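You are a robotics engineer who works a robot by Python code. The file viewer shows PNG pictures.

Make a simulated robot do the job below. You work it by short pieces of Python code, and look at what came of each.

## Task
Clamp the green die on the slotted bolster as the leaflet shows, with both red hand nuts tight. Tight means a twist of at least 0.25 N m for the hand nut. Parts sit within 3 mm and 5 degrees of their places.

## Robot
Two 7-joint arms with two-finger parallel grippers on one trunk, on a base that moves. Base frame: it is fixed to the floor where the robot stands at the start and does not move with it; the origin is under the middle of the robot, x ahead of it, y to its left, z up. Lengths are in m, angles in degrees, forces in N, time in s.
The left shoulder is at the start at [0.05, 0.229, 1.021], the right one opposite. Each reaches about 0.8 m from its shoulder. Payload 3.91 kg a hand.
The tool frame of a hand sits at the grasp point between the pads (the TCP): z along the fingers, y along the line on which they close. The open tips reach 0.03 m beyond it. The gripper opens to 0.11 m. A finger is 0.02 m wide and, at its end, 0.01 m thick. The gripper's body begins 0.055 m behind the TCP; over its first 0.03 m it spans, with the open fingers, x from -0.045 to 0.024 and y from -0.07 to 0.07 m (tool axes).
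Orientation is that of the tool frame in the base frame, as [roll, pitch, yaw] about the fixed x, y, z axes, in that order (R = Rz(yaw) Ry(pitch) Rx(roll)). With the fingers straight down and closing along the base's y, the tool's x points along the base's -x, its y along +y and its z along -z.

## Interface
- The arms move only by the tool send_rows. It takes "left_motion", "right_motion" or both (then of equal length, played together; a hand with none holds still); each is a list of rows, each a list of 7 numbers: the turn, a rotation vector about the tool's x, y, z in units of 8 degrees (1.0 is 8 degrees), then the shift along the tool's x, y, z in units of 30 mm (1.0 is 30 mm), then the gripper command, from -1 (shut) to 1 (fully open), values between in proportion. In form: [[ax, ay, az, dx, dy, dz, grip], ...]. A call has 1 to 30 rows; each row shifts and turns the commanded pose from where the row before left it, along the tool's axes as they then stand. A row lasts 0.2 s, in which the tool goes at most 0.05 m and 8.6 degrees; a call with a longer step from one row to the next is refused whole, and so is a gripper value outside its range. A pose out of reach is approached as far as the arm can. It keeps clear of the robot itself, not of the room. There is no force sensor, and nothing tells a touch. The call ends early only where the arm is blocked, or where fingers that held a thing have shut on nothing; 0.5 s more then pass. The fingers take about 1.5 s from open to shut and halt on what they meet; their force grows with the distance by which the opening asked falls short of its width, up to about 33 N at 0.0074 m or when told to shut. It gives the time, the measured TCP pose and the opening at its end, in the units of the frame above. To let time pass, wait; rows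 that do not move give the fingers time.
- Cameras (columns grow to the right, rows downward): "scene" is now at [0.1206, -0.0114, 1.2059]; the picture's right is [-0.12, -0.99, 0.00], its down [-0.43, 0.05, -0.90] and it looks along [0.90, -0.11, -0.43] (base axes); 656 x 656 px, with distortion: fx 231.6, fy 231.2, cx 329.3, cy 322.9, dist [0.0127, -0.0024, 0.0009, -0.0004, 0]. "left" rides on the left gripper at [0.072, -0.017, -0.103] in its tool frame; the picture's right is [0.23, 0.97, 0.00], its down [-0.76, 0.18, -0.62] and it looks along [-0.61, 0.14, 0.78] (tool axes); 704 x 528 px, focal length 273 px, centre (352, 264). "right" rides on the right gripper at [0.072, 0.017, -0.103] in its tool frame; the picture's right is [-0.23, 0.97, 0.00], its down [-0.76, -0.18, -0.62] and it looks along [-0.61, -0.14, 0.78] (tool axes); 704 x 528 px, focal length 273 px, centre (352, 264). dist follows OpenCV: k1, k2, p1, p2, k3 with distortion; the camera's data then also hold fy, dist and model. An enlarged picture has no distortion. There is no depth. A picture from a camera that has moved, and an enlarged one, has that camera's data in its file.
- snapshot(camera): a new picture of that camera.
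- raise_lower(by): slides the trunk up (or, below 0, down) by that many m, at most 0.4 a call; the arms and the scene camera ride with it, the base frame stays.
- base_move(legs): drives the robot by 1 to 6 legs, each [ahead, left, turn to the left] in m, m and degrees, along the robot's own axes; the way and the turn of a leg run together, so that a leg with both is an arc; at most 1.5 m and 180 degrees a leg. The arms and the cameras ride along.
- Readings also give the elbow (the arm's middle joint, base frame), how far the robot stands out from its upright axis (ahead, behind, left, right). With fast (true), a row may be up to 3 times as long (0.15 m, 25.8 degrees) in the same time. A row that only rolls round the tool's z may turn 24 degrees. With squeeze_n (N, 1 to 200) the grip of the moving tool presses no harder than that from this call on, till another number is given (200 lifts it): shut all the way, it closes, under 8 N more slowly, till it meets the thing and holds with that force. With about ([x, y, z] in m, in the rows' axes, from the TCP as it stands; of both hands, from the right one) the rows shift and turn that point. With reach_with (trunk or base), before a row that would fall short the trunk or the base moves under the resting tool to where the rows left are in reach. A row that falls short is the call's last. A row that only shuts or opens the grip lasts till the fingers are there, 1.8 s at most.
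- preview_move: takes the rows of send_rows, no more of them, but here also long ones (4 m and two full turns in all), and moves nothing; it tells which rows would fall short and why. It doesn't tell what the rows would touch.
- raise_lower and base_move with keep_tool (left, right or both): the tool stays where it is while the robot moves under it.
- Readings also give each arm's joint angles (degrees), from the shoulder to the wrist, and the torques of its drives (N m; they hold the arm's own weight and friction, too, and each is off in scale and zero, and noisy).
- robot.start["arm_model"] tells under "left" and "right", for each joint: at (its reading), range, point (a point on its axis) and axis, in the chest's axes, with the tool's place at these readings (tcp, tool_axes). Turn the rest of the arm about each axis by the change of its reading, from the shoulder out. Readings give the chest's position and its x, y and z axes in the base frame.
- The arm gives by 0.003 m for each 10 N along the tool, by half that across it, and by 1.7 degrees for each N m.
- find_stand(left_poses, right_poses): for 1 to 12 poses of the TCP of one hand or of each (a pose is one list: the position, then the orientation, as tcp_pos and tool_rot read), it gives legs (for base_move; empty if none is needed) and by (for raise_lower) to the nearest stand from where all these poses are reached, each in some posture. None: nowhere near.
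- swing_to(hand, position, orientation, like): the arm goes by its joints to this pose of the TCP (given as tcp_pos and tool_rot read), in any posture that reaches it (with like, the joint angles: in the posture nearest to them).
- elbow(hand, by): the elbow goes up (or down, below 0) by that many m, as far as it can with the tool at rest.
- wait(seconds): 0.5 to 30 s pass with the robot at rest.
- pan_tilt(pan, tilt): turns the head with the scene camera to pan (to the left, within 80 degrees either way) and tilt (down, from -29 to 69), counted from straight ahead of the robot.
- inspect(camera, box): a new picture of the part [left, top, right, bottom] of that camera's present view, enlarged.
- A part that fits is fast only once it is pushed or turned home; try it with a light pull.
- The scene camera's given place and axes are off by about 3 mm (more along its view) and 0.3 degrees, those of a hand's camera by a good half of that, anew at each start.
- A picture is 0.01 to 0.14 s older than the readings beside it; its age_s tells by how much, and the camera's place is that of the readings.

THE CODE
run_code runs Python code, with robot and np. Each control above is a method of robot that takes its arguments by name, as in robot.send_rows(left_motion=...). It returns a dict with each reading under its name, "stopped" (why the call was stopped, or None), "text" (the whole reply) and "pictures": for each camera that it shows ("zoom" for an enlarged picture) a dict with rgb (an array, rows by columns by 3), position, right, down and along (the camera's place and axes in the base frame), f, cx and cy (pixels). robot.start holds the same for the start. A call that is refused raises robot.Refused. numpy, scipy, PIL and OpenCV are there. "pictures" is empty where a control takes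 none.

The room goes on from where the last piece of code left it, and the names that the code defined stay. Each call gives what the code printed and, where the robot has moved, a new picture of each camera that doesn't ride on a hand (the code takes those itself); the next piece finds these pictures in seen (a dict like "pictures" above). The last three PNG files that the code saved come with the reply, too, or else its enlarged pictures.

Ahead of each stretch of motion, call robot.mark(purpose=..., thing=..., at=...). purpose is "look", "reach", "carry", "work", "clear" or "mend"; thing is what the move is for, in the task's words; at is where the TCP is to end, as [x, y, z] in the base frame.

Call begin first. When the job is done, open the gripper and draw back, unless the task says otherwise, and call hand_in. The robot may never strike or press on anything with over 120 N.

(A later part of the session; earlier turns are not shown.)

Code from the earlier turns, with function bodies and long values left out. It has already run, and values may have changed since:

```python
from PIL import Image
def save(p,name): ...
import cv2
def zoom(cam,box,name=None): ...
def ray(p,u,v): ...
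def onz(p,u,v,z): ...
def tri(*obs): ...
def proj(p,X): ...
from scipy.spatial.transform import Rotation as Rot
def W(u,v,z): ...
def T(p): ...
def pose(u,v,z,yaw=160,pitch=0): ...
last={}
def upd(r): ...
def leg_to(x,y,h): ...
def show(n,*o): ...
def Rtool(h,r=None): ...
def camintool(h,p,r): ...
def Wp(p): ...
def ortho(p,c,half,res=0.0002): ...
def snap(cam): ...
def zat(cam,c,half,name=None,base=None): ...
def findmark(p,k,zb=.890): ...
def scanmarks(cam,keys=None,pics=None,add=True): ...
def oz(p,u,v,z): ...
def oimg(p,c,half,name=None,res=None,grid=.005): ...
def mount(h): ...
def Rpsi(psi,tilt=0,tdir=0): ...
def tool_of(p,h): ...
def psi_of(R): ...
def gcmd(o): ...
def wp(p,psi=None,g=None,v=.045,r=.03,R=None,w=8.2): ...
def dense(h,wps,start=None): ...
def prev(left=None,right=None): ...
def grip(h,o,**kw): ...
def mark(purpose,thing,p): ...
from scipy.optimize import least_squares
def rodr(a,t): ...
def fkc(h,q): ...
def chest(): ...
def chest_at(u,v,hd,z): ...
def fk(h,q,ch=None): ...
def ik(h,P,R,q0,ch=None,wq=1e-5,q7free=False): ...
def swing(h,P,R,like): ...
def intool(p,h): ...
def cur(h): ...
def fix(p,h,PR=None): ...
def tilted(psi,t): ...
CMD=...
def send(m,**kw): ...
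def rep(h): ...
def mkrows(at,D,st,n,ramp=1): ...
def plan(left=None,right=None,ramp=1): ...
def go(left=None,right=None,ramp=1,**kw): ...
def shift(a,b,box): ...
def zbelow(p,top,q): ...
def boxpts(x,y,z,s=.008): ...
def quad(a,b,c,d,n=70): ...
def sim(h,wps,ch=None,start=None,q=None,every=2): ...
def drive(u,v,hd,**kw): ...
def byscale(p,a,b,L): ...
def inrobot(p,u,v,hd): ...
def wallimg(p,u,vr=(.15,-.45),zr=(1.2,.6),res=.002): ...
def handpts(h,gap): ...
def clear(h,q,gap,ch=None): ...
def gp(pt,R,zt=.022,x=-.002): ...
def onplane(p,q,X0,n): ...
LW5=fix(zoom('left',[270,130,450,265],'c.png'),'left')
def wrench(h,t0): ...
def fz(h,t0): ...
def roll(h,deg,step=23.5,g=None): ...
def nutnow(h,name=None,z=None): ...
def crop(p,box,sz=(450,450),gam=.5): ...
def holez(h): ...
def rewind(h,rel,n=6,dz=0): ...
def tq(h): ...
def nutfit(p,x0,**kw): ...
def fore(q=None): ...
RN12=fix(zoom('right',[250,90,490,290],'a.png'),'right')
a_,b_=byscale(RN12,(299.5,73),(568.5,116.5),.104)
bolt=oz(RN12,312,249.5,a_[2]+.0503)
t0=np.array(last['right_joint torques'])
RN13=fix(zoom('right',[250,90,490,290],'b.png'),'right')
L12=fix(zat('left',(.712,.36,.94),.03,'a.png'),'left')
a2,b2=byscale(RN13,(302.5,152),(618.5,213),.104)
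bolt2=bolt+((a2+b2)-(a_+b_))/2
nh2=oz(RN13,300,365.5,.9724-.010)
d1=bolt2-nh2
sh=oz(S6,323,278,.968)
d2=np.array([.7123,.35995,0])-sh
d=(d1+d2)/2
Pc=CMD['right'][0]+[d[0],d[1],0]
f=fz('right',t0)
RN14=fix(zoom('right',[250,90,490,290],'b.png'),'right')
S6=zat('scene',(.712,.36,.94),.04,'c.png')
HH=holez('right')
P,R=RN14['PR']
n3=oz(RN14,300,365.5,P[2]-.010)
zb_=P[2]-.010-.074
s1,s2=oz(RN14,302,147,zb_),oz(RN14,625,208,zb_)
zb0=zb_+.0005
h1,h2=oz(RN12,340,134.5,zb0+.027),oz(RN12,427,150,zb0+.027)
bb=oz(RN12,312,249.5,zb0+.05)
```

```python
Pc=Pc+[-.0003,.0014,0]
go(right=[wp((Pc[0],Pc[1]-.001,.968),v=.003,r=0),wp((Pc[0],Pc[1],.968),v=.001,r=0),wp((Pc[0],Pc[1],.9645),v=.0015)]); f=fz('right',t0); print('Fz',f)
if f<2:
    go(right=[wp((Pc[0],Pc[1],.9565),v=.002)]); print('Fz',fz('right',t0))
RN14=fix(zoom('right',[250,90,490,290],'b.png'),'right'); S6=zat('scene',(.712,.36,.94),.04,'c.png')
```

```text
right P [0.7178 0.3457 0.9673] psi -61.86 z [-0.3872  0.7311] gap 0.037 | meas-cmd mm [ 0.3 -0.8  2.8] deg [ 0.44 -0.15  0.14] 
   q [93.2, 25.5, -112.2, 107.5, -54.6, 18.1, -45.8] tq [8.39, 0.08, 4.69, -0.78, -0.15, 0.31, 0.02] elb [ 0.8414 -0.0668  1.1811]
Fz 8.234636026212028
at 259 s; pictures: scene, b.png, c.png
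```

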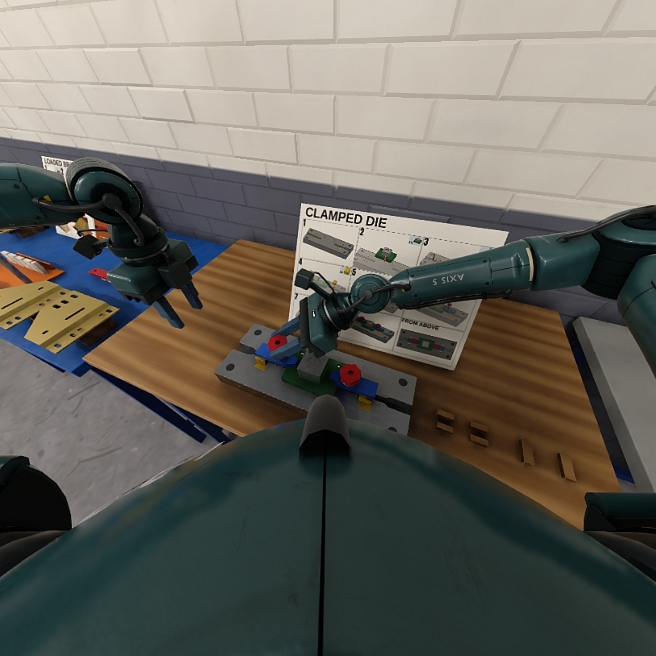

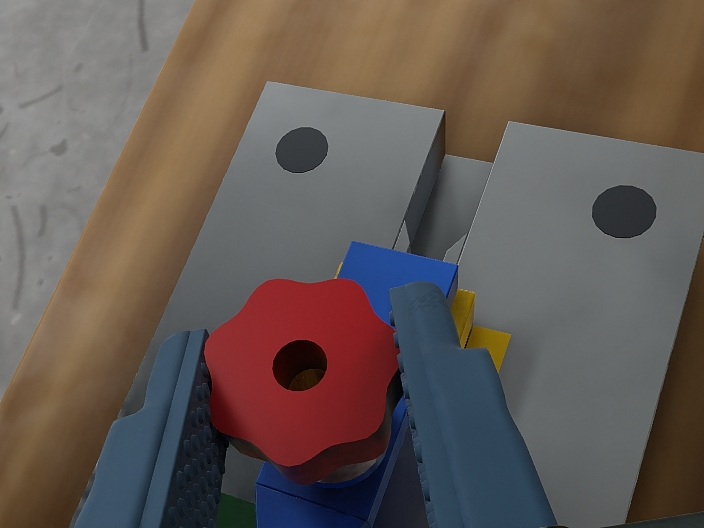

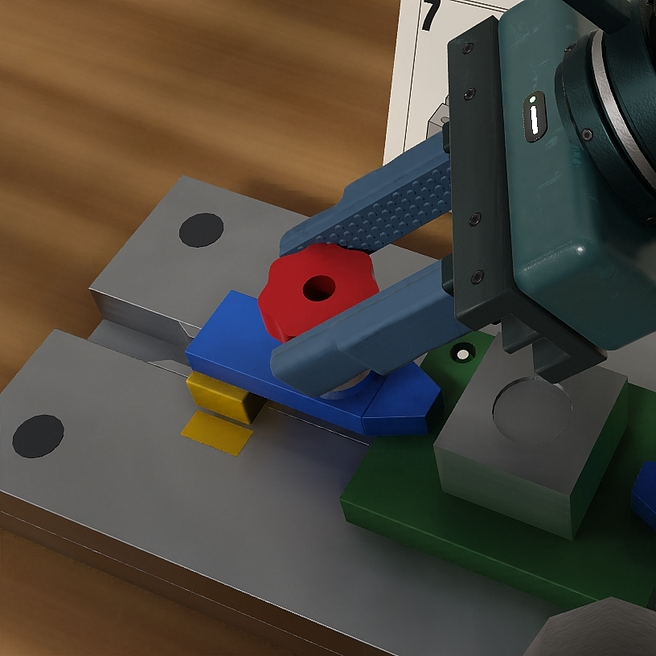

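```python
BC=np.array([.7125,.2845,.89])
BP=dict(dFL=(-.052,.174,0),dBL=(.052,.174,0),cF=(-.074,.1988,0),cB=(.074,.1988,0),mF=(-.0105,.1988,0),mB=(.0105,.1988,0),yBo=(.0322,.1275,0),yBi=(.0322,.1035,0),yFo=(-.0322,.1275,0),yFi=(-.0322,.1035,0),pin=(.0288,.043,.015))
def reg(p,obs,wr=300):
    def mk(x):
        q=dict(p); Rr=Rot.from_rotvec(x[3:]).as_matrix(); q.update(position=p['position']+x[:3],**{k:Rr@p[k] for k in('right','down','along')}); return q
    def f(x):
        q=mk(x); return np.r_[np.concatenate([proj(q,Wp(BC+BP[k]))-v for k,v in obs.items()]),x[3:]*wr]
    s=least_squares(f,np.zeros(6),x_scale=1e-3); print('reg',T(s.x[:3]),np.degrees(s.x[3:]),np.round(s.fun[:-3],1)); return mk(s.x)
g12=reg(RN12,dict(dFL=(299.5,73),dBL=(568.5,116.5),cF=(269,16),cB=(652,69),mF=(420.5,37),mB=(474,45),yBo=(473,216),yBi=(452,277),yFi=(282,238)),100)
g14=reg(RN14,dict(dFL=(302,150),dBL=(624,211.5),cF=(267,81),mF=(444,110),mB=(509,121),yBo=(511,334)),100)
gs=reg(S6,dict(dFL=(38,436.5),dBL=(201,230),cB=(183,176),mB=(89.5,288),mF=(57,329.5),yFo=(180,435),yFi=(237,457),pin=(462.5,354)),100)
n=show('nut hole',(g14,300,365.5),(gs,319,288))
print('bolt',oz(g12,312,249.5,.94),'washer',oz(g12,323.5,278,.922))
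gh=dict(HH); gh.update({k:g14[k] for k in('position','right','down','along')})
print('axis',oz(gh,335.7,218.8,n[2]),oz(gh,362,279,n[2]-.0143))
SZ=zoom('scene',[255,325,310,380]); Image.fromarray(crop(SZ,(0,0,656,656),(656,656),.7)).save('a.png')
RZ=zoom('right',[296,215,414,303]); Image.fromarray(crop(RZ,(0,0,704,528),(704,528),.6)).save('b.png')
```

```text
reg [0.0026 0.0009 0.0009] [0.0951 0.2949 0.0089] [-0.9  0.3 -0.2  0.1  1.3 -0.  -0.8 -0.1 -0.1 -0.2  0.1 -0.7  0.8  1.1
  0.7 -0.2 -1.  -0.4]
reg [0.0024 0.0009 0.0022] [0.1191 0.1568 0.0122] [-1.1  0.4 -0.3  0.6  0.9 -0.2  0.3 -0.1 -0.6 -0.5  0.6 -0.1]
reg [ 0.0014 -0.0018 -0.0003] [0.1293 0.0226 0.084 ] [ 1.2  0.6  1.7  0.5 -0.6  0.1 -0.2 -0.1 -1.5 -1.  -0.1 -0.  -0.2 -0.
 -0.2 -0.1]
nut hole [0.7131 0.3593 0.9632] [0.2 0.2]
bolt [0.713 0.359 0.94 ] washer [0.7129 0.3604 0.922 ]
axis [0.7132 0.3591 0.9632] [0.7128 0.3593 0.9489]
at 259 s; pictures: a.png, b.png
```

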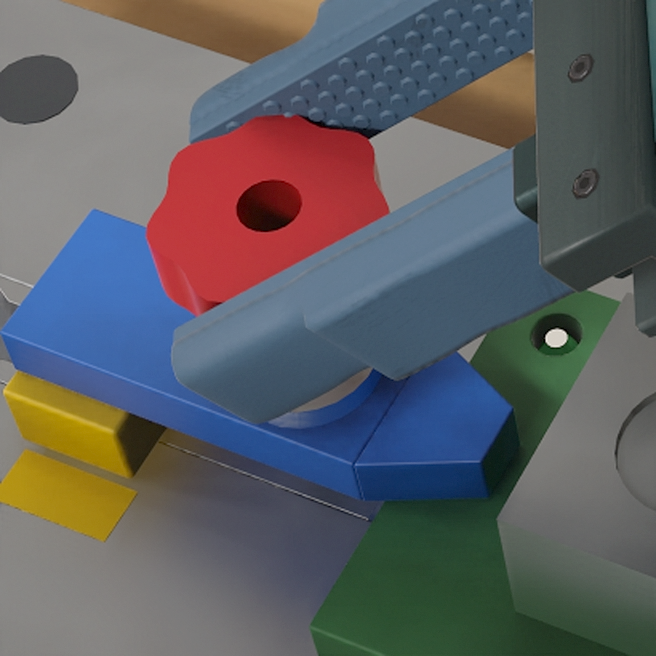

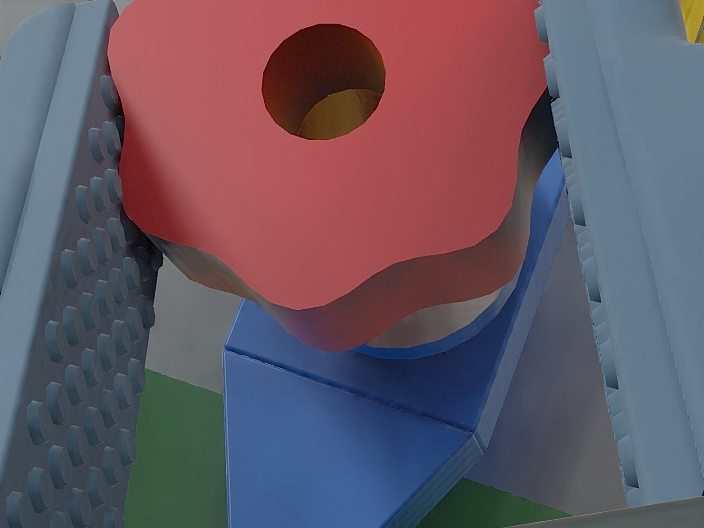

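```python
BP['pinR']=(.0288,-.043,.015); BP['yFRo']=(-.0322,-.1275,0); BP['yFRi']=(-.0322,-.1035,0)
Sx=zat('scene',(.712,.284,.92),.13)
gx=reg(Sx,dict(dBL=(43.5,159),pin=(265,264.5),pinR=(452.5,330),cB=(28,113),yFo=(25,332),yFi=(67,351),yFRo=(609,558),yFRi=(546,538)),100)
show('bolt',(g12,312,249.5),(gx,152,246))
gl=reg(LW5,dict(yBi=(151,143),yBo=(132,259),yFi=(470,227)),1000)
show('bolt',(g12,312,249.5),(gx,152,246),(gl,364,126))
show('washer',(g12,323.5,278),(gx,159.5,268))
print(wrench('right',t0))
Image.fromarray(crop(RN12,(270,225,375,300),(840,600),.8)).save('a.png')
```

```text
reg [-0.0001 -0.0038 -0.0068] [ 0.1739 -0.5908  0.3153] [ 0.4  0.1 -0.9 -0.8  0.3 -0.4 -1.   0.2 -2.4  0.2  4.   0.  -0.4  2.5
 -0.1 -1.9]
bolt [0.7124 0.3595 0.9383] [0.4 0.4]
reg [ 0.0029 -0.0008  0.0018] [-0.0014  0.0042 -0.009 ] [ 0.   0.6 -0.3 -1.1  0.2  0.4]
bolt [0.7125 0.3596 0.9382] [0.3 0.4 0.1]
washer [0.7131 0.3596 0.9224] [0.6 0.6]
[-0.0348  1.1714  8.3298 -0.2071  0.1478  0.2472]
at 259 s; pictures: a.png
```

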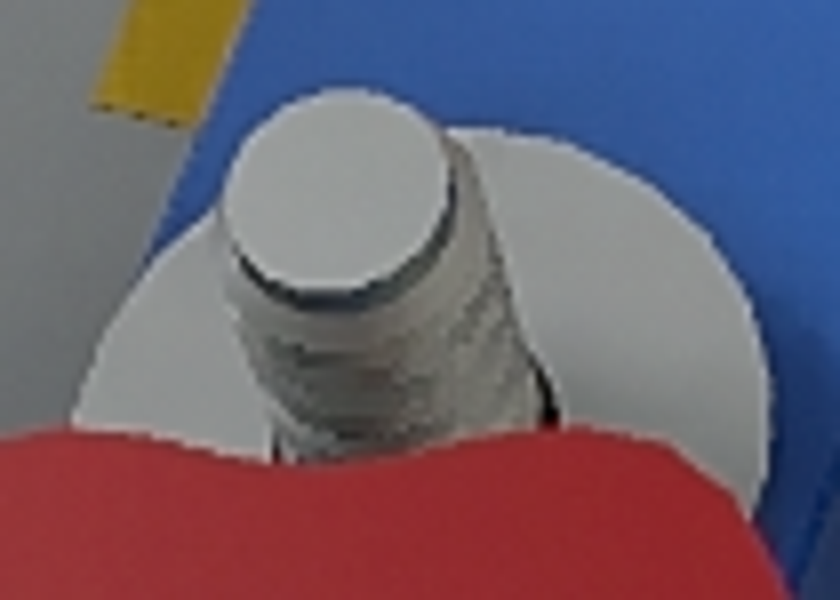

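```python
def rel(p,q,z,refs): 
    o=np.mean([oz(p,*v,.89+BP[k][2])-(BC+BP[k]) for k,v in refs.items()],0); X=oz(p,*q,z)-o; a=T(ray(p,*q)[1]); l=np.array([-a[1],a[0],0]); return X,l/np.linalg.norm(l)
b1,l1=rel(Sx,(152,246),.9385,dict(pin=(265,264.5),yFi=(67,351),yFo=(25,332)))
n1,_=rel(S6,(319,288),.9627,dict(pin=(462.5,354),yFi=(237,457),yFo=(180,435)))
print(b1,n1,l1,(n1-b1)@l1)
b2,l2=rel(g12,(312,248.5),.9385,dict(dFL=(299.5,73),dBL=(568.5,116.5),yBo=(473,216)))
n2,l3=rel(g14,(300,365.5),.9627,dict(dFL=(302,150),dBL=(624,211.5),yBo=(511,334)))
print(b2,n2,l2,l3,(n2-b2)@l2)
Rl=Rpsi(275,28,275); Pl=np.array([.690,.465,.972])
sim('left',[wp(Pl,R=Rl,g=.055)],every=4); tt=intool(L12,'left'); pl=fix(snap('left'),'left',(Pl,Rl)); print(T(pl['position']),proj(pl,Wp([.7125,.36,.938])))
```

```text
[0.7129 0.3592 0.9385] [0.7133 0.3601 0.9627] [-0.6743  0.7385  0.    ] 0.0003264994063509882
[0.7124 0.3599 0.9385] [0.7129 0.3592 0.9627] [-0.8087 -0.5882  0.    ] [-0.7221 -0.6918  0.    ] -4.267839589740701e-05
0 [0.68 0.53 1.03] [ 124.   58. -122.  113.  -75.   81.  122.] e0.0000 {'leaf': 'fing 0.205', 'post': 'upper 0.840', 'table': 'body 0.235', 'wall': 'body 0.434', 'tip': 1.0}
4 [0.69  0.465 0.972] [ 115.   58. -128.  110.  -54.   59.  107.] e0.0000 {'leaf': 'fing 0.143', 'post': 'upper 0.840', 'table': 'cam 0.152', 'wall': 'body 0.427', 'tip': 0.9415}
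[0.6633 0.575  1.0291] [346.9219 270.4027]
at 259 s; pictures: none, as the robot has not moved
```

```python
mark('mend','left red hand nut',(Pc[0],Pc[1],.975))
Rl=Rpsi(262,28,262); Pl=np.array([.718,.462,.975])
go(left=[wp(Pl,R=Rl,g=.055)],right=[wp((Pc[0],Pc[1],.9755),v=.003)])
L13=fix(zat('left',(.711,.36,.945),.02,'a.png'),'left'); save(snap('left'),'b.png')
```

```text
left P [0.7173 0.4613 0.9733] psi -98.06 z [-0.0713 -0.4642] gap 0.0534 | meas-cmd mm [-0.7 -0.7 -1.7] deg [ 0.04  0.35 -0.06] 
   q [104.1, 52.0, -114.5, 100.2, -54.8, 70.4, 96.8] tq [12.26, -0.51, 5.52, -0.73, 0.42, -0.09, 0.06] elb [0.4566 0.6463 1.2131]
right P [0.717  0.3458 0.9748] psi -61.85 z [-0.3861  0.7263] gap 0.037 | meas-cmd mm [-0.5 -0.7 -0.7] deg [-0.04 -0.28  0.15] 
   q [94.6, 25.4, -112.2, 107.9, -54.4, 18.7, -44.6] tq [11.0, -0.18, 8.67, -0.22, 0.29, -0.33, 0.02] elb [ 0.8398 -0.0646  1.1891]
at 260 s; pictures: scene, a.png, b.png
```

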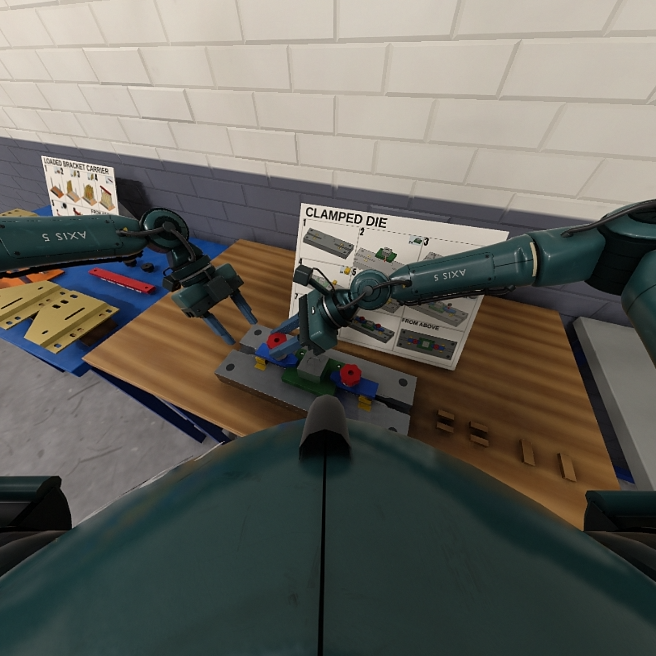

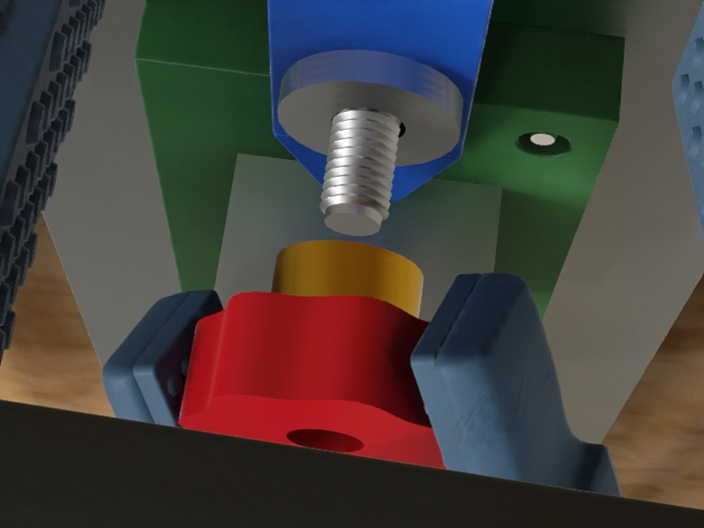

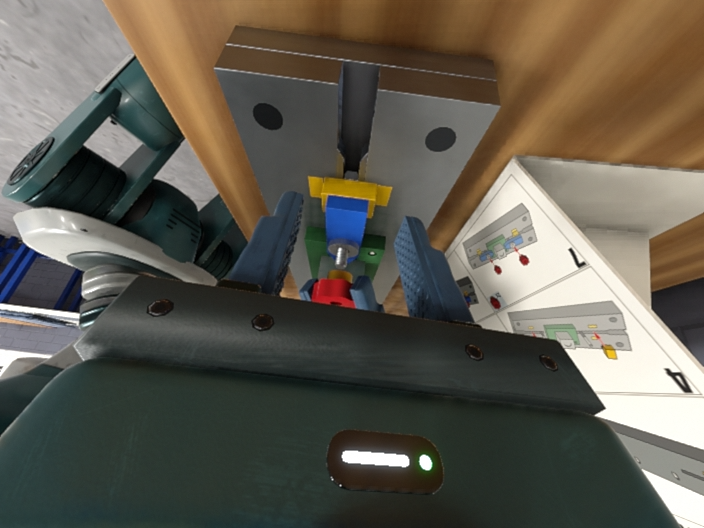

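```python
Lf=fix(snap('left'),'left')
gL=reg(Lf,dict(dFL=(267.5,116),dBL=(440.5,139),cF=(216,68),cB=(500,104),mF=(340,83.5),mB=(378,89)),300)
gz=dict(L13); gz.update({k:gL[k] for k in('position','right','down','along')})
for n_,q in dict(base=(366,124),washer=(369.5,124),top=(353.5,220),hub=(349.5,271),hole=(325,440)).items(): print(n_,onplane(gz,q,(.7125,.3595,.94),(0,1,0)))
print('pin',oz(gz,543,139.5,.905))
Image.fromarray(crop(L13,(260,90,440,320),(720,920),1)).save('a.png')
S6=zat('scene',(.712,.36,.94),.04,'c.png')
```

```text
reg [0.0028 0.0004 0.0004] [-0.0191 -0.0852 -0.079 ] [ 1.4  0.1  0.4 -0.3 -0.3 -0.7 -0.2  1.  -1.7  0.   0.6 -0.1]
base [0.7122 0.3595 0.9235]
washer [0.7127 0.3595 0.9234]
top [0.7123 0.3595 0.939 ]
hub [0.7127 0.3595 0.9468]
hole [0.7126 0.3595 0.9715]
pin [0.7413 0.325  0.905 ]
at 260 s; pictures: a.png, c.png
```

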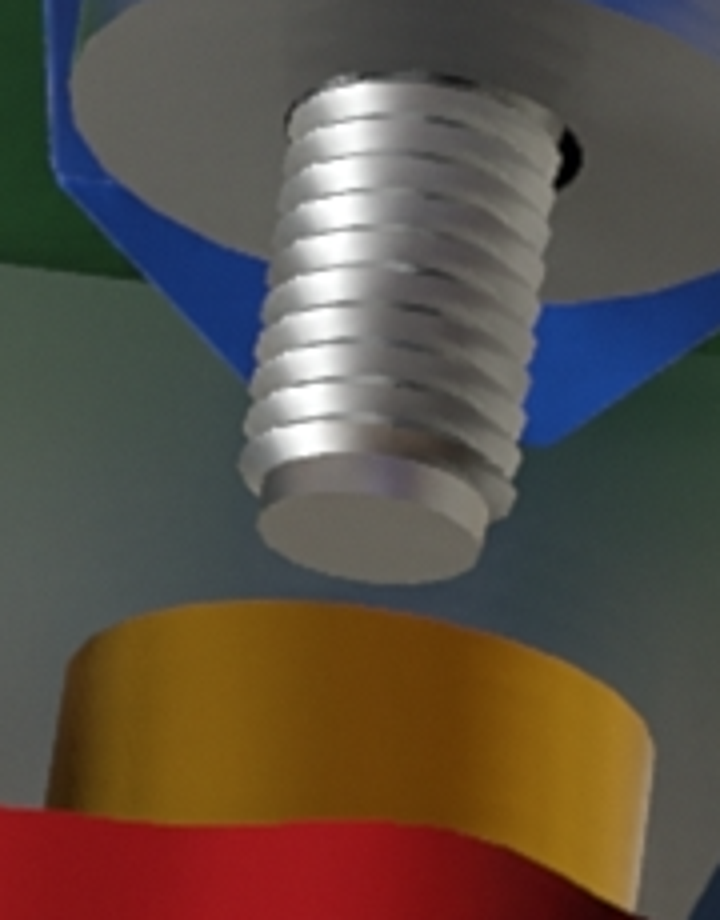

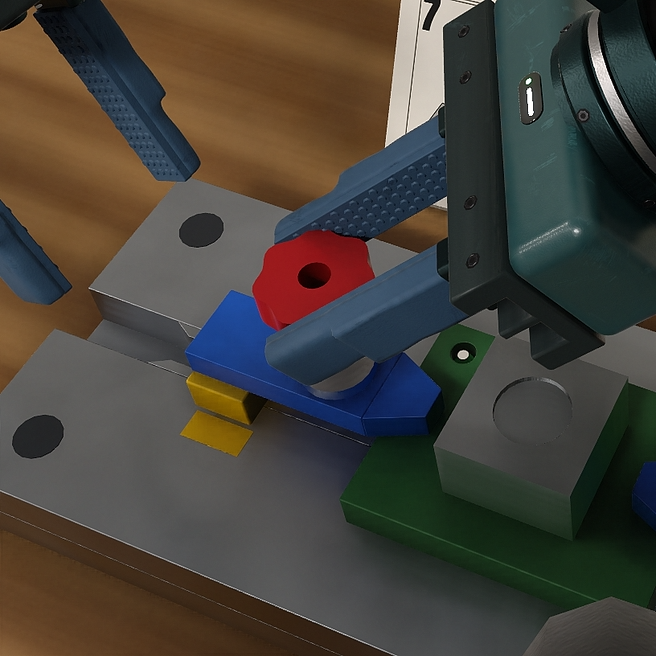

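```python
a=np.radians(52); Rz=rodr([0,0,1],a); c0=np.array([.7097,.3595,0]); Pl2=c0+Rz@(Pl-c0); Rl2=Rz@Rl
Rh=rodr([0,0,1],a/2); lp=[wp(c0+Rh@(Pl-c0),R=Rh@Rl),wp(Pl2,R=Rl2)]
m=plan(left=lp,right=[wp((Pc[0]-.0004,Pc[1],.9735),v=.003)]); t=robot.preview_move(**m)['text']; print(t); sim('left',lp,every=7)
assert 'every row' in t
send(m); rep('left'); rep('right')
L14=fix(zat('left',(.711,.36,.945),.02,'a.png'),'left')
```

```text
every row is in reach
0 [0.718 0.462 0.975] [ 104.   52. -114.  100.  -55.   70.   97.] e0.0000 {'leaf': 'fing 0.120', 'post': 'upper 0.840', 'table': 'cam 0.155', 'wall': 'body 0.388', 'tip': 0.9445}
7 [0.634  0.4291 0.975 ] [ 107.   76. -116.  138.  -90.   53.  171.] e0.0000 {'leaf': 'fing 0.188', 'post': 'fing 0.839', 'table': 'cam 0.155', 'wall': 'body 0.507', 'tip': 0.9445}
left P [0.6344 0.4282 0.9744] psi -46.08 z [ 0.3237 -0.3365] gap 0.0534 | meas-cmd mm [ 0.3 -0.9 -0.6] deg [ 0.11  0.12 -0.08] 
   q [115.8, 74.7, -125.0, 137.9, -89.1, 50.8, 171.6] tq [6.33, -3.1, 4.38, -0.23, 0.2, -0.66, -0.02] elb [0.3348 0.6648 1.2048]
right P [0.7165 0.3463 0.9732] psi -61.86 z [-0.386   0.7265] gap 0.037 | meas-cmd mm [-0.5 -0.2 -0.3] deg [-0.02 -0.27  0.14] 
   q [94.5, 25.3, -112.3, 107.9, -54.5, 18.5, -44.7] tq [11.24, 0.57, 8.54, -0.01, 0.26, -0.37, 0.06] elb [ 0.8405 -0.0667  1.1881]
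at 263 s; pictures: scene, a.png
```

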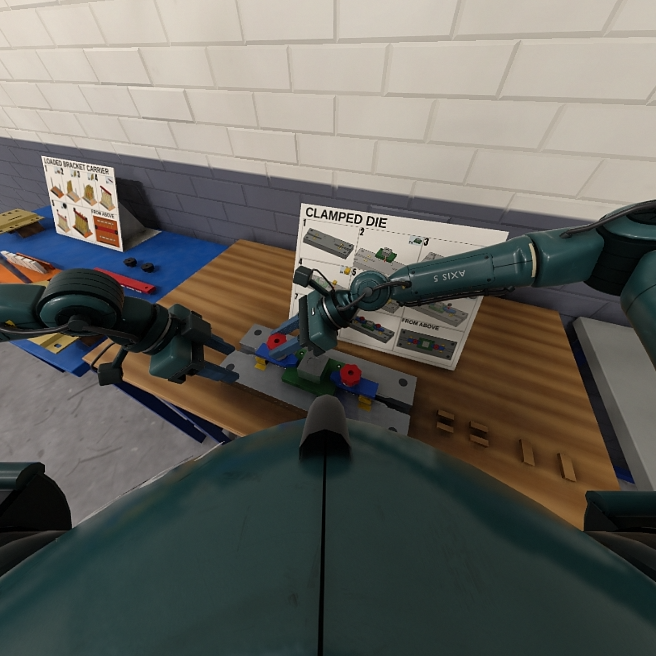

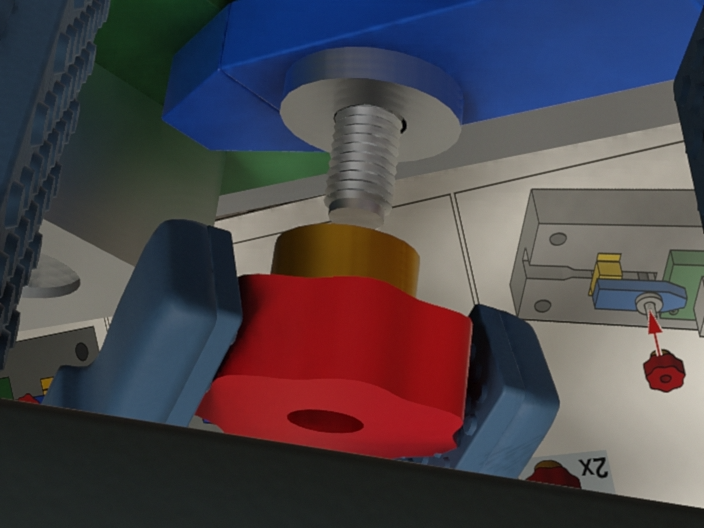

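```python
a=T(ray(L14,356,215)[1]); a[2]=0; a/=np.linalg.norm(a); l=np.array([-a[1],a[0],0]); print(l)
def lat(p,q): X=onplane(p,q,(.7097,.3595,.94),a); return round(float((X-[.7097,.3595,0])@l)*1e3,2),round(X[2],4)
for n_,q in dict(base=(367,121),top=(356,215),hub=(347,255),hole=(325,421)).items(): print(n_,lat(L14,q))
Image.fromarray(crop(L14,(260,90,440,320),(720,920),1)).save('a.png')
```

```text
[0.6393 0.7689 0.    ]
base (-0.1, np.float64(0.9236))
top (0.15, np.float64(0.9388))
hub (-0.36, np.float64(0.9452))
hole (-0.28, np.float64(0.9697))
at 263 s; pictures: a.png
```

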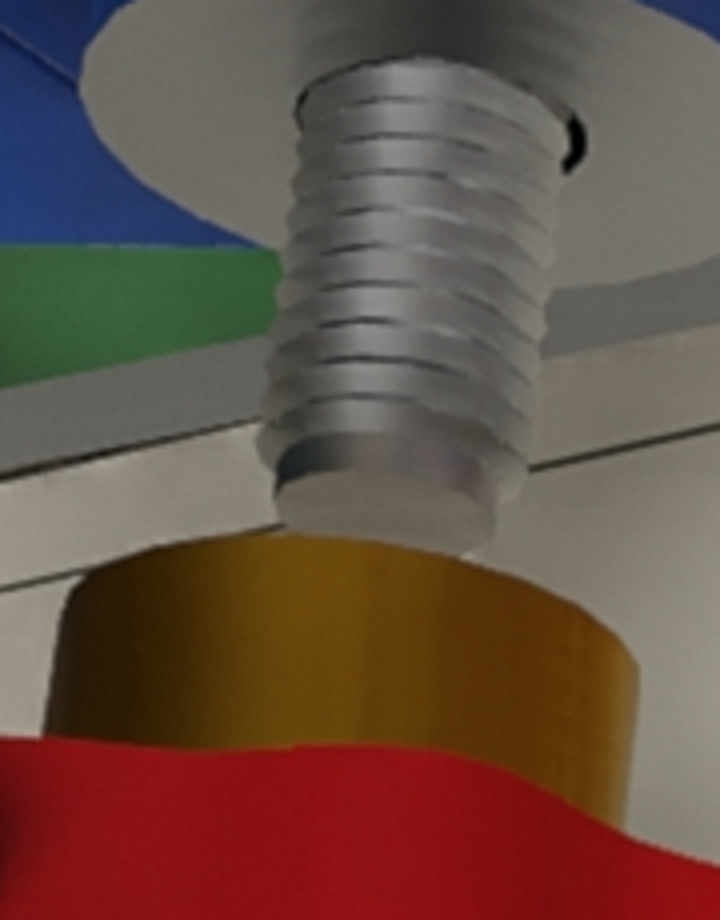

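```python
Pc=CMD['right'][0]+[0,.00065,0]
go(right=[wp((Pc[0],Pc[1],.9705),v=.003)])
t0=np.array(last['right_joint torques'])
L15=fix(zat('left',(.711,.36,.945),.02),'left')
def subshift(a,b,box):
    x0,y0,x1,y1=box; m=cv2.matchTemplate(b['rgb'],a['rgb'][y0:y1,x0:x1],cv2.TM_CCOEFF_NORMED); _,s,_,(x,y)=cv2.minMaxLoc(m)
    f=lambda u,v,w:.5*(u-w)/(u-2*v+w); return np.array([x+f(*m[y,x-1:x+2])-x0,y+f(*m[y-1:y+2,x])-y0])
def latnow(p):
    sb=subshift(L14,p,(275,45,470,160)); sn=subshift(L14,p,(260,370,400,440)); print('top',lat(p,np.array([356,215])+sb),'hub',lat(p,np.array([347,255])+sn),'hole',lat(p,np.array([325,421])+sn))
latnow(L15); save(L15,'a.png')
```

```text
right P [0.7175 0.346  0.9705] psi -61.92 z [-0.3851  0.7271] gap 0.037 | meas-cmd mm [ 0.4 -1.1  0. ] deg [-0.01 -0.29  0.08] 
   q [94.0, 25.3, -112.4, 107.7, -54.7, 18.3, -45.0] tq [11.33, -0.2, 8.3, -0.24, 0.21, -0.41, 0.03] elb [ 0.8394 -0.0672  1.1848]
top (-0.4, np.float64(0.9392)) hub (-0.74, np.float64(0.9423)) hole (-0.66, np.float64(0.9672))
at 263 s; pictures: scene, a.png
```

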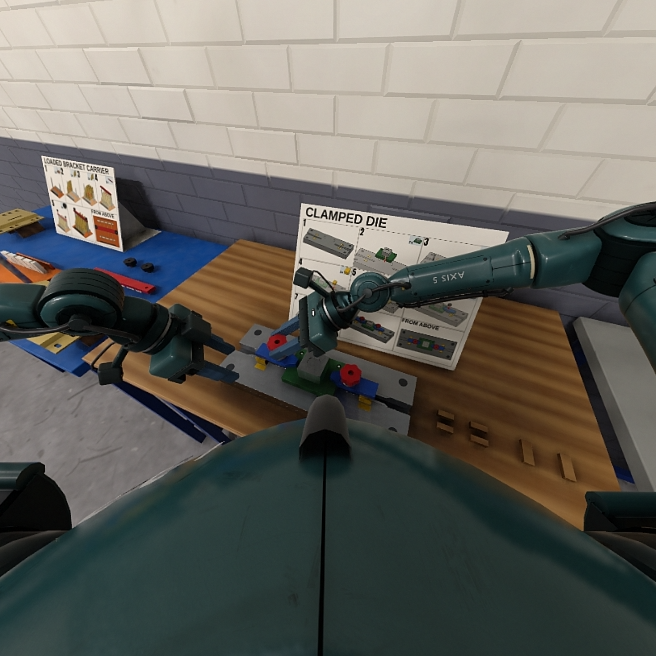

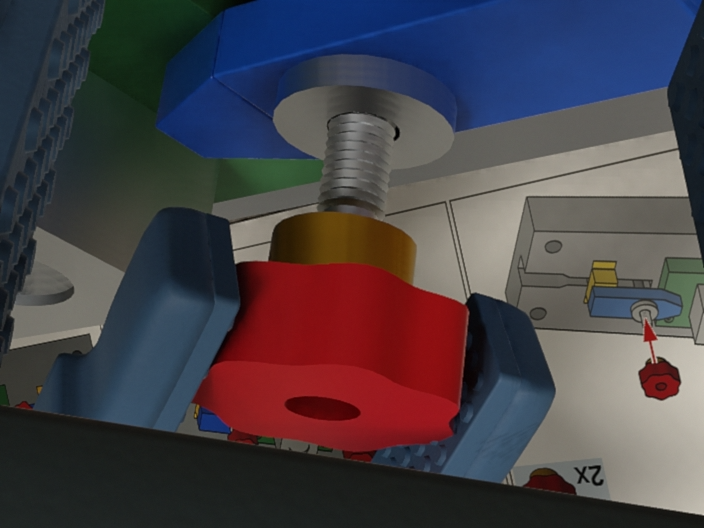

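```python
mark('carry','left red hand nut',(Pc[0],Pc[1],.957))
Pc=Pc+[.0001,.00035,0]
go(right=[wp((Pc[0],Pc[1],.9697),v=.001,r=0),wp((Pc[0],Pc[1],.9655),v=.0012)]); f=fz('right',t0); print('Fz',f)
L15=fix(zat('left',(.711,.36,.945),.02),'left'); latnow(L15); save(L15,'a.png')
if f<2:
    go(right=[wp((Pc[0],Pc[1],.9565),v=.002)]); print('Fz',fz('right',t0))
    L15=fix(zat('left',(.711,.36,.945),.02),'left'); latnow(L15); save(L15,'b.png')
```

```text
right P [0.7166 0.3464 0.9646] psi -61.83 z [-0.387   0.7266] gap 0.037 | meas-cmd mm [-0.6 -1.1 -0.9] deg [ 0.01 -0.21  0.17] 
   q [93.3, 25.0, -112.6, 107.3, -55.0, 18.0, -45.3] tq [11.01, -0.31, 8.38, -0.26, 0.21, -0.41, 0.04] elb [ 0.8433 -0.0666  1.1829]
Fz 0.255218331504615
top (-0.4, np.float64(0.9392)) hub (-0.36, np.float64(0.9364)) hole (-0.3, np.float64(0.9618))
right P [0.7171 0.3469 0.9573] psi -61.87 z [-0.3871  0.7272] gap 0.037 | meas-cmd mm [-0.1 -0.6  0.8] deg [ 0.04 -0.15  0.13] 
   q [92.0, 25.0, -112.6, 106.8, -55.3, 17.8, -46.1] tq [11.03, -0.57, 6.83, -0.4, 0.01, -0.2, 0.08] elb [ 0.8428 -0.0649  1.1748]
Fz 2.5232167553394222
top (28.45, np.float64(0.9396)) hub (-0.6, np.float64(0.9283)) hole (-0.55, np.float64(0.9543))
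at 266 s; pictures: scene, a.png, b.png
```

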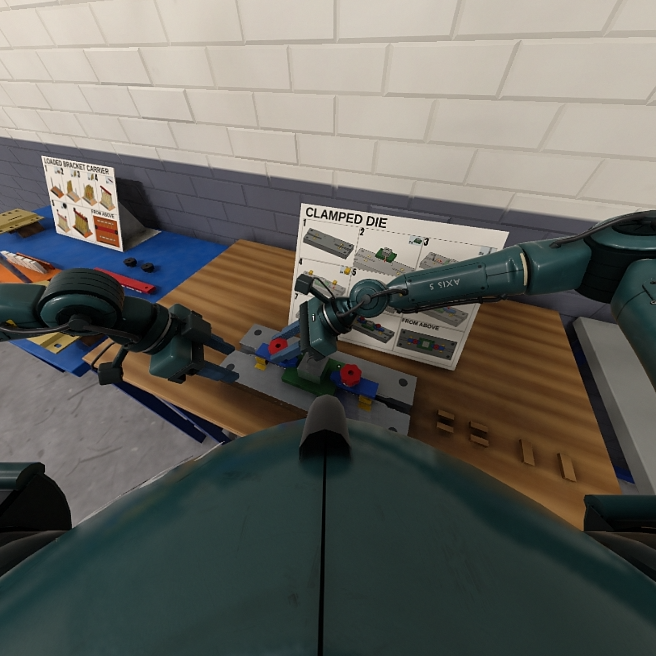

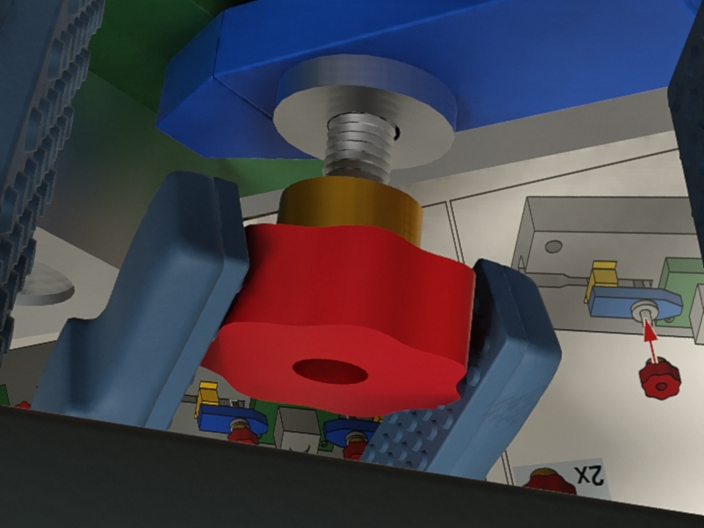

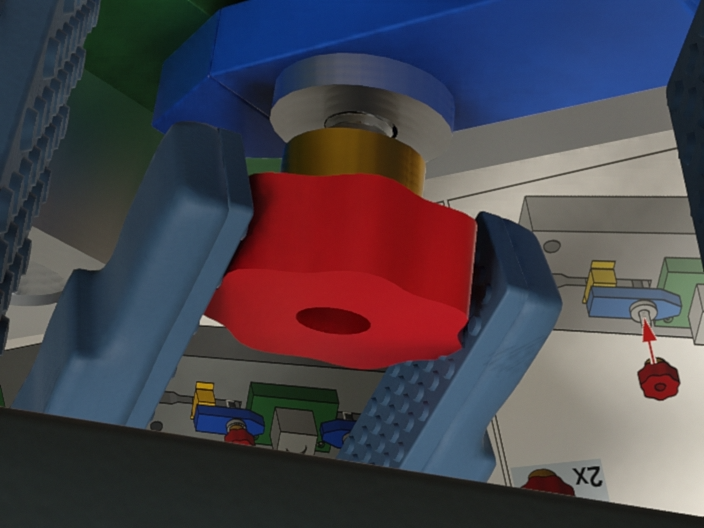

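```python
rep('left'); rep('right')
print(CMD)
```

```text
left P [0.6336 0.4285 0.9749] psi -46.28 z [ 0.3226 -0.3376] gap 0.0534 | meas-cmd mm [-0.4 -0.6 -0.1] deg [ 0.11  0.12 -0.28] 
   q [115.7, 74.6, -125.0, 137.8, -88.9, 50.8, 171.3] tq [6.7, -2.66, 4.27, 0.01, 0.1, -0.71, 0.02] elb [0.3348 0.6648 1.2048]
right P [0.7171 0.3469 0.9573] psi -61.87 z [-0.3871  0.7272] gap 0.037 | meas-cmd mm [-0.1 -0.6  0.8] deg [ 0.04 -0.15  0.13] 
   q [92.0, 25.0, -112.6, 106.8, -55.3, 17.8, -46.1] tq [11.03, -0.57, 6.83, -0.4, 0.01, -0.2, 0.08] elb [ 0.8428 -0.0649  1.1748]
{'right': (array([0.7172, 0.3475, 0.9565]), array([[-0.2659,  0.8829, -0.3869],
       [ 0.5001,  0.4695,  0.7277],
       [ 0.8241, -0.    , -0.5664]])), 'left': (array([0.634 , 0.4291, 0.975 ]), array([[-0.6133,  0.7193,  0.3261],
       [ 0.6351,  0.6947, -0.3377],
       [-0.4695, -0.    , -0.8829]]))}
at 266 s; pictures: none, as the robot has not moved
```

```python
P0,R0=CMD['right']
wr=[wp(P0-R0[:,2]*.05,R=R0,v=.025),wp(P0-R0[:,2]*.13,R=R0),wp([0.76,0.09,1.05],R=R0)]
sim('right',wr,every=1)
prev(right=wr)
Pl,Rl=CMD['left']
wl=[wp([0.66,0.405,1.005],R=Rpsi(305,19,-46)),wp([0.710,0.359,1.012],psi=288,v=.03,r=.015),wp([0.710,0.359,0.995],psi=288,v=.015)]
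sim('left',wl,every=1)
prev(left=wl)
p=snap('left'); save(p,'l.png')
z=zat('left',[0.7125,0.359,0.94],0.04,'lz.png')
```

```text
0 [0.7172 0.3475 0.9565] [  92.   25. -113.  107.  -55.   18.  -46.] e0.0000 {'leaf': 'body 0.084', 'post': 'upper 0.304', 'table': 'body 0.103', 'wall': 'upper 0.282', 'tip': 0.9292}
1 [0.7262 0.3306 0.9696] [  94.   28. -112.  109.  -53.   20.  -48.] e0.0000 {'leaf': 'body 0.084', 'post': 'upper 0.285', 'table': 'body 0.116', 'wall': 'upper 0.282', 'tip': 0.9424}
2 [0.7355 0.313  0.9833] [  95.   32. -112.  111.  -50.   22.  -51.] e0.0000 {'leaf': 'body 0.083', 'post': 'upper 0.264', 'table': 'body 0.129', 'wall': 'upper 0.285', 'tip': 0.956}
3 [0.7502 0.2854 1.0048] [  98.   38. -111.  113.  -46.   26.  -55.] e0.0000 {'leaf': 'body 0.082', 'post': 'upper 0.233', 'table': 'body 0.151', 'wall': 'upper 0.291', 'tip': 0.9776}
4 [0.7637 0.2534 1.0258] [ 101.   45. -110.  115.  -42.   32.  -58.] e0.0000 {'leaf': 'body 0.083', 'post': 'upper 0.199', 'table': 'body 0.172', 'wall': 'upper 0.303', 'tip': 0.9985}
5 [0.7657 0.2143 1.0348] [ 102.   53. -111.  119.  -42.   36.  -60.] e0.0000 {'leaf': 'body 0.087', 'post': 'upper 0.160', 'table': 'body 0.181', 'wall': 'wrist 0.304', 'tip': 1.0075}
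6 [0.7638 0.1729 1.0399] [ 103.   62. -111.  123.  -41.   40.  -63.] e0.0000 {'leaf': 'body 0.094', 'post': 'upper 0.122', 'table': 'body 0.186', 'wall': 'wrist 0.306', 'tip': 1.0126}
7 [0.7619 0.1314 1.0449] [ 105.   71. -111.  126.  -41.   46.  -65.] e0.0000 {'leaf': 'body 0.100', 'post': 'upper 0.093', 'table': 'body 0.191', 'wall': 'wrist 0.308', 'tip': 1.0177}
8 [0.76 0.09 1.05] [ 106.   80. -110.  128.  -40.   53.  -68.] e0.0000 {'leaf': 'body 0.106', 'post': 'upper 0.081', 'table': 'body 0.196', 'wall': 'wrist 0.309', 'tip': 1.0227}
rows 9
every row is in reach
0 [0.634  0.4291 0.975 ] [ 116.   75. -125.  138.  -89.   51.  171.] e0.0000 {'leaf': 'fing 0.188', 'post': 'fing 0.839', 'table': 'cam 0.155', 'wall': 'body 0.507', 'tip': 0.9445}
1 [0.6503 0.414  0.9935] [ 118.   66. -121.  136.  -86.   56.  173.] e0.0000 {'leaf': 'fing 0.182', 'post': 'fing 0.825', 'table': 'body 0.183', 'wall': 'body 0.484', 'tip': 0.9612}
2 [0.6673 0.3983 1.0043] [ 118.   56. -118.  132.  -82.   60.  173.] e0.0000 {'leaf': 'fing 0.174', 'post': 'body 0.806', 'table': 'body 0.197', 'wall': 'body 0.461', 'tip': 0.9713}
3 [0.6816 0.3851 1.008 ] [ 118.   47. -116.  127.  -79.   64.  170.] e0.0000 {'leaf': 'fing 0.164', 'post': 'body 0.786', 'table': 'body 0.205', 'wall': 'body 0.440', 'tip': 0.9755}
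4 [0.6972 0.3708 1.0102] [ 117.   39. -114.  122.  -76.   69.  167.] e0.0000 {'leaf': 'fing 0.152', 'post': 'body 0.765', 'table': 'body 0.211', 'wall': 'body 0.418', 'tip': 0.9788}
5 [0.7086 0.3602 1.0082] [ 115.   33. -113.  117.  -75.   73.  164.] e0.0000 {'leaf': 'fing 0.142', 'post': 'body 0.750', 'table': 'body 0.213', 'wall': 'body 0.403', 'tip': 0.9782}
6 [0.71  0.359 0.995] [ 114.   32. -114.  117.  -76.   71.  165.] e0.0000 {'leaf': 'fing 0.134', 'post': 'body 0.748', 'table': 'body 0.200', 'wall': 'body 0.401', 'tip': 0.965}
rows 7
every row is in reach
at 266 s; pictures: scene, l.png, lz.png
```

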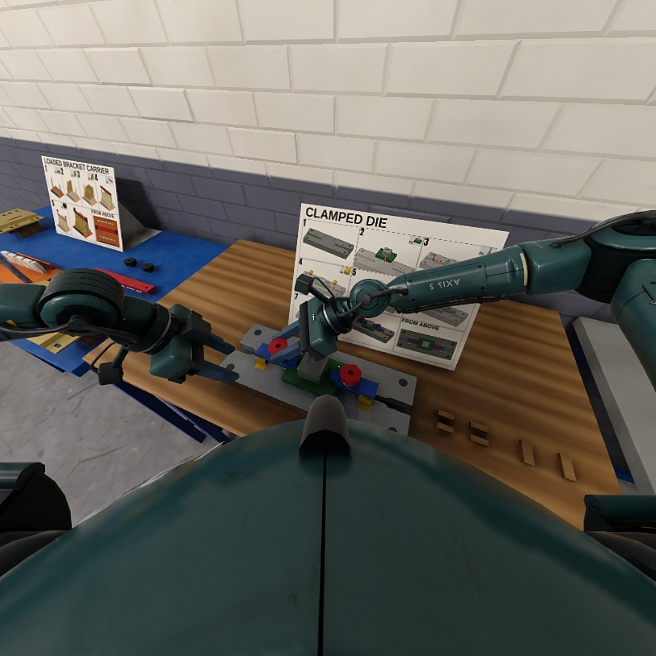

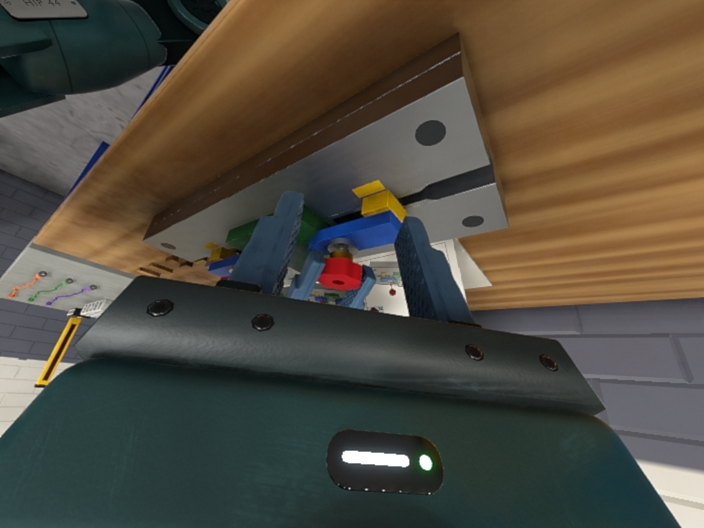

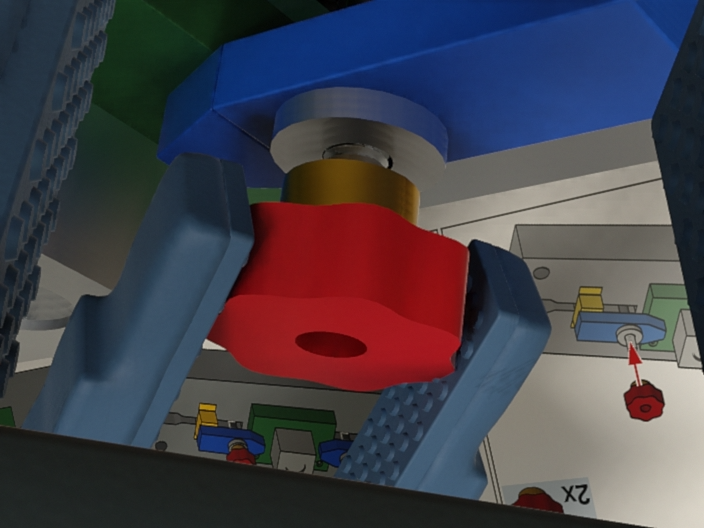

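```python
P0,R0=CMD['right']
pk=[0.762,0.165,1.04]
mark('clear','left red hand nut',pk)
grip('right',.056)
z=zat('left',[0.7125,0.359,0.94],0.04,'lz.png')
wr=[wp(P0-R0[:,2]*.045,R=R0,v=.025),wp(P0-R0[:,2]*.12,R=R0),wp(pk,R=R0)]
go(right=wr)
z2=zat('left',[0.7125,0.359,0.94],0.04,'lz2.png')
zs=zat('scene',[0.7125,0.359,0.94],0.04,'sz.png')
```

```text
right gap 0.0555
right P [0.7621 0.1643 1.0403] psi -61.90 z [-0.3854  0.7284] gap 0.0555 | meas-cmd mm [ 0.1 -0.7  0.3] deg [ 0.14 -0.28  0.1 ] 
   q [96.8, 64.8, -103.0, 124.3, -45.7, 43.3, -60.0] tq [7.56, -1.09, 7.4, -0.51, 0.62, -0.09, 0.04] elb [ 0.7723 -0.2656  1.1887]
at 269 s; pictures: scene, lz.png, lz2.png, sz.png
```

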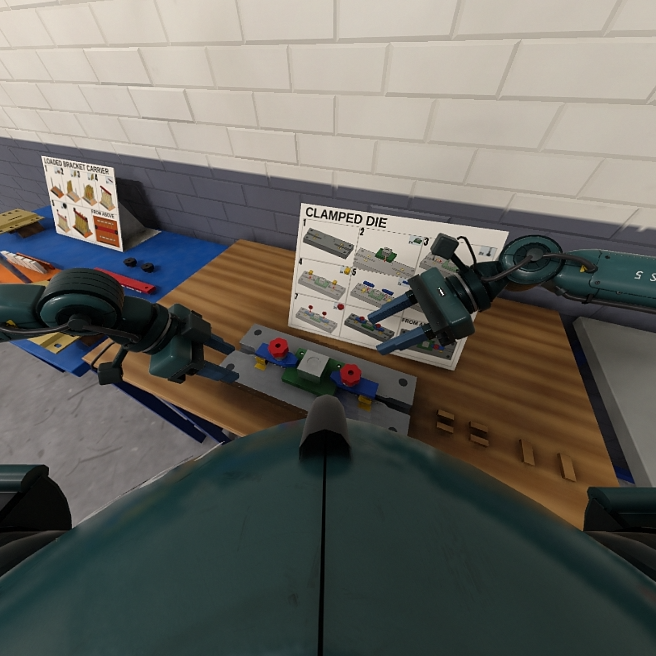

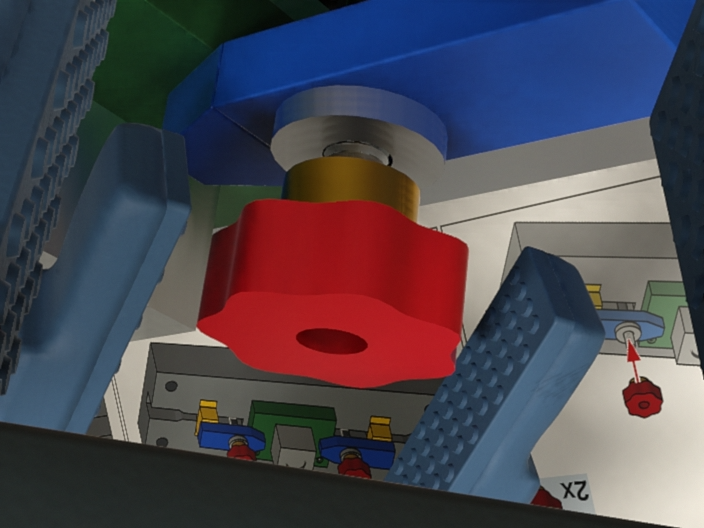

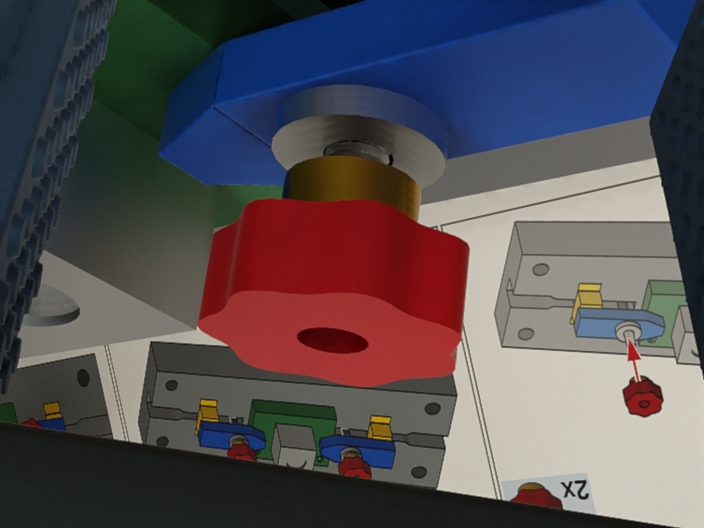

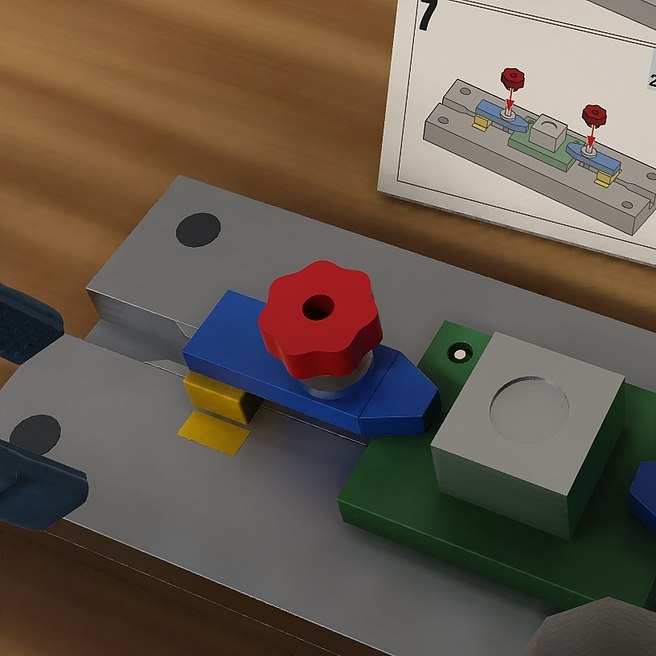

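```python
c=oz(zs,318,307,0.951); print(c)
for uv in [(302,262),(345,262),(374,290),(372,325),(335,350),(285,348),(259,315),(270,283)]:
    q=oz(zs,*uv,0.951)-c; print(uv,np.hypot(*q[:2]),np.degrees(np.arctan2(q[1],q[0])))
for a in (0,17,34):
    try: print(nutfit(zs,(c[0],c[1],0.951,a),name='f.png'))
    except Exception as e: print(e)
```

```text
[0.7131 0.3625 0.951 ]
(302, 262) 0.020775406922604902 45.58216715114546
(345, 262) 0.020100709449921903 3.398938693337225
(374, 290) 0.019156546771022777 -46.290636370548896
(372, 325) 0.02026048043463029 -89.18370312499387
(335, 350) 0.019062409594149295 -132.88606223735124
(285, 348) 0.018450364182447488 175.3340978907224
(259, 315) 0.019358614087362634 121.79255468709395
(270, 283) 0.02035271901094694 82.51938026506969
nut [0.7193 0.3681 0.9405] lobe 27.7 tilt [0. 0.]  n 175 med 0.12
[  0.7193   0.3681   0.9405 -23.7756   0.       0.       0.019    0.0012
   0.0146]
nut [0.7193 0.3681 0.9405] lobe 27.7 tilt [0. 0.]  n 175 med 0.12
[ 0.7193  0.3681  0.9405 27.653   0.      0.      0.019   0.0012  0.0146]
nut [0.7193 0.3681 0.9405] lobe 27.7 tilt [0. 0.]  n 175 med 0.12
[ 0.7193  0.3681  0.9405 27.653   0.      0.      0.019   0.0012  0.0146]
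at 269 s; pictures: f.png
```

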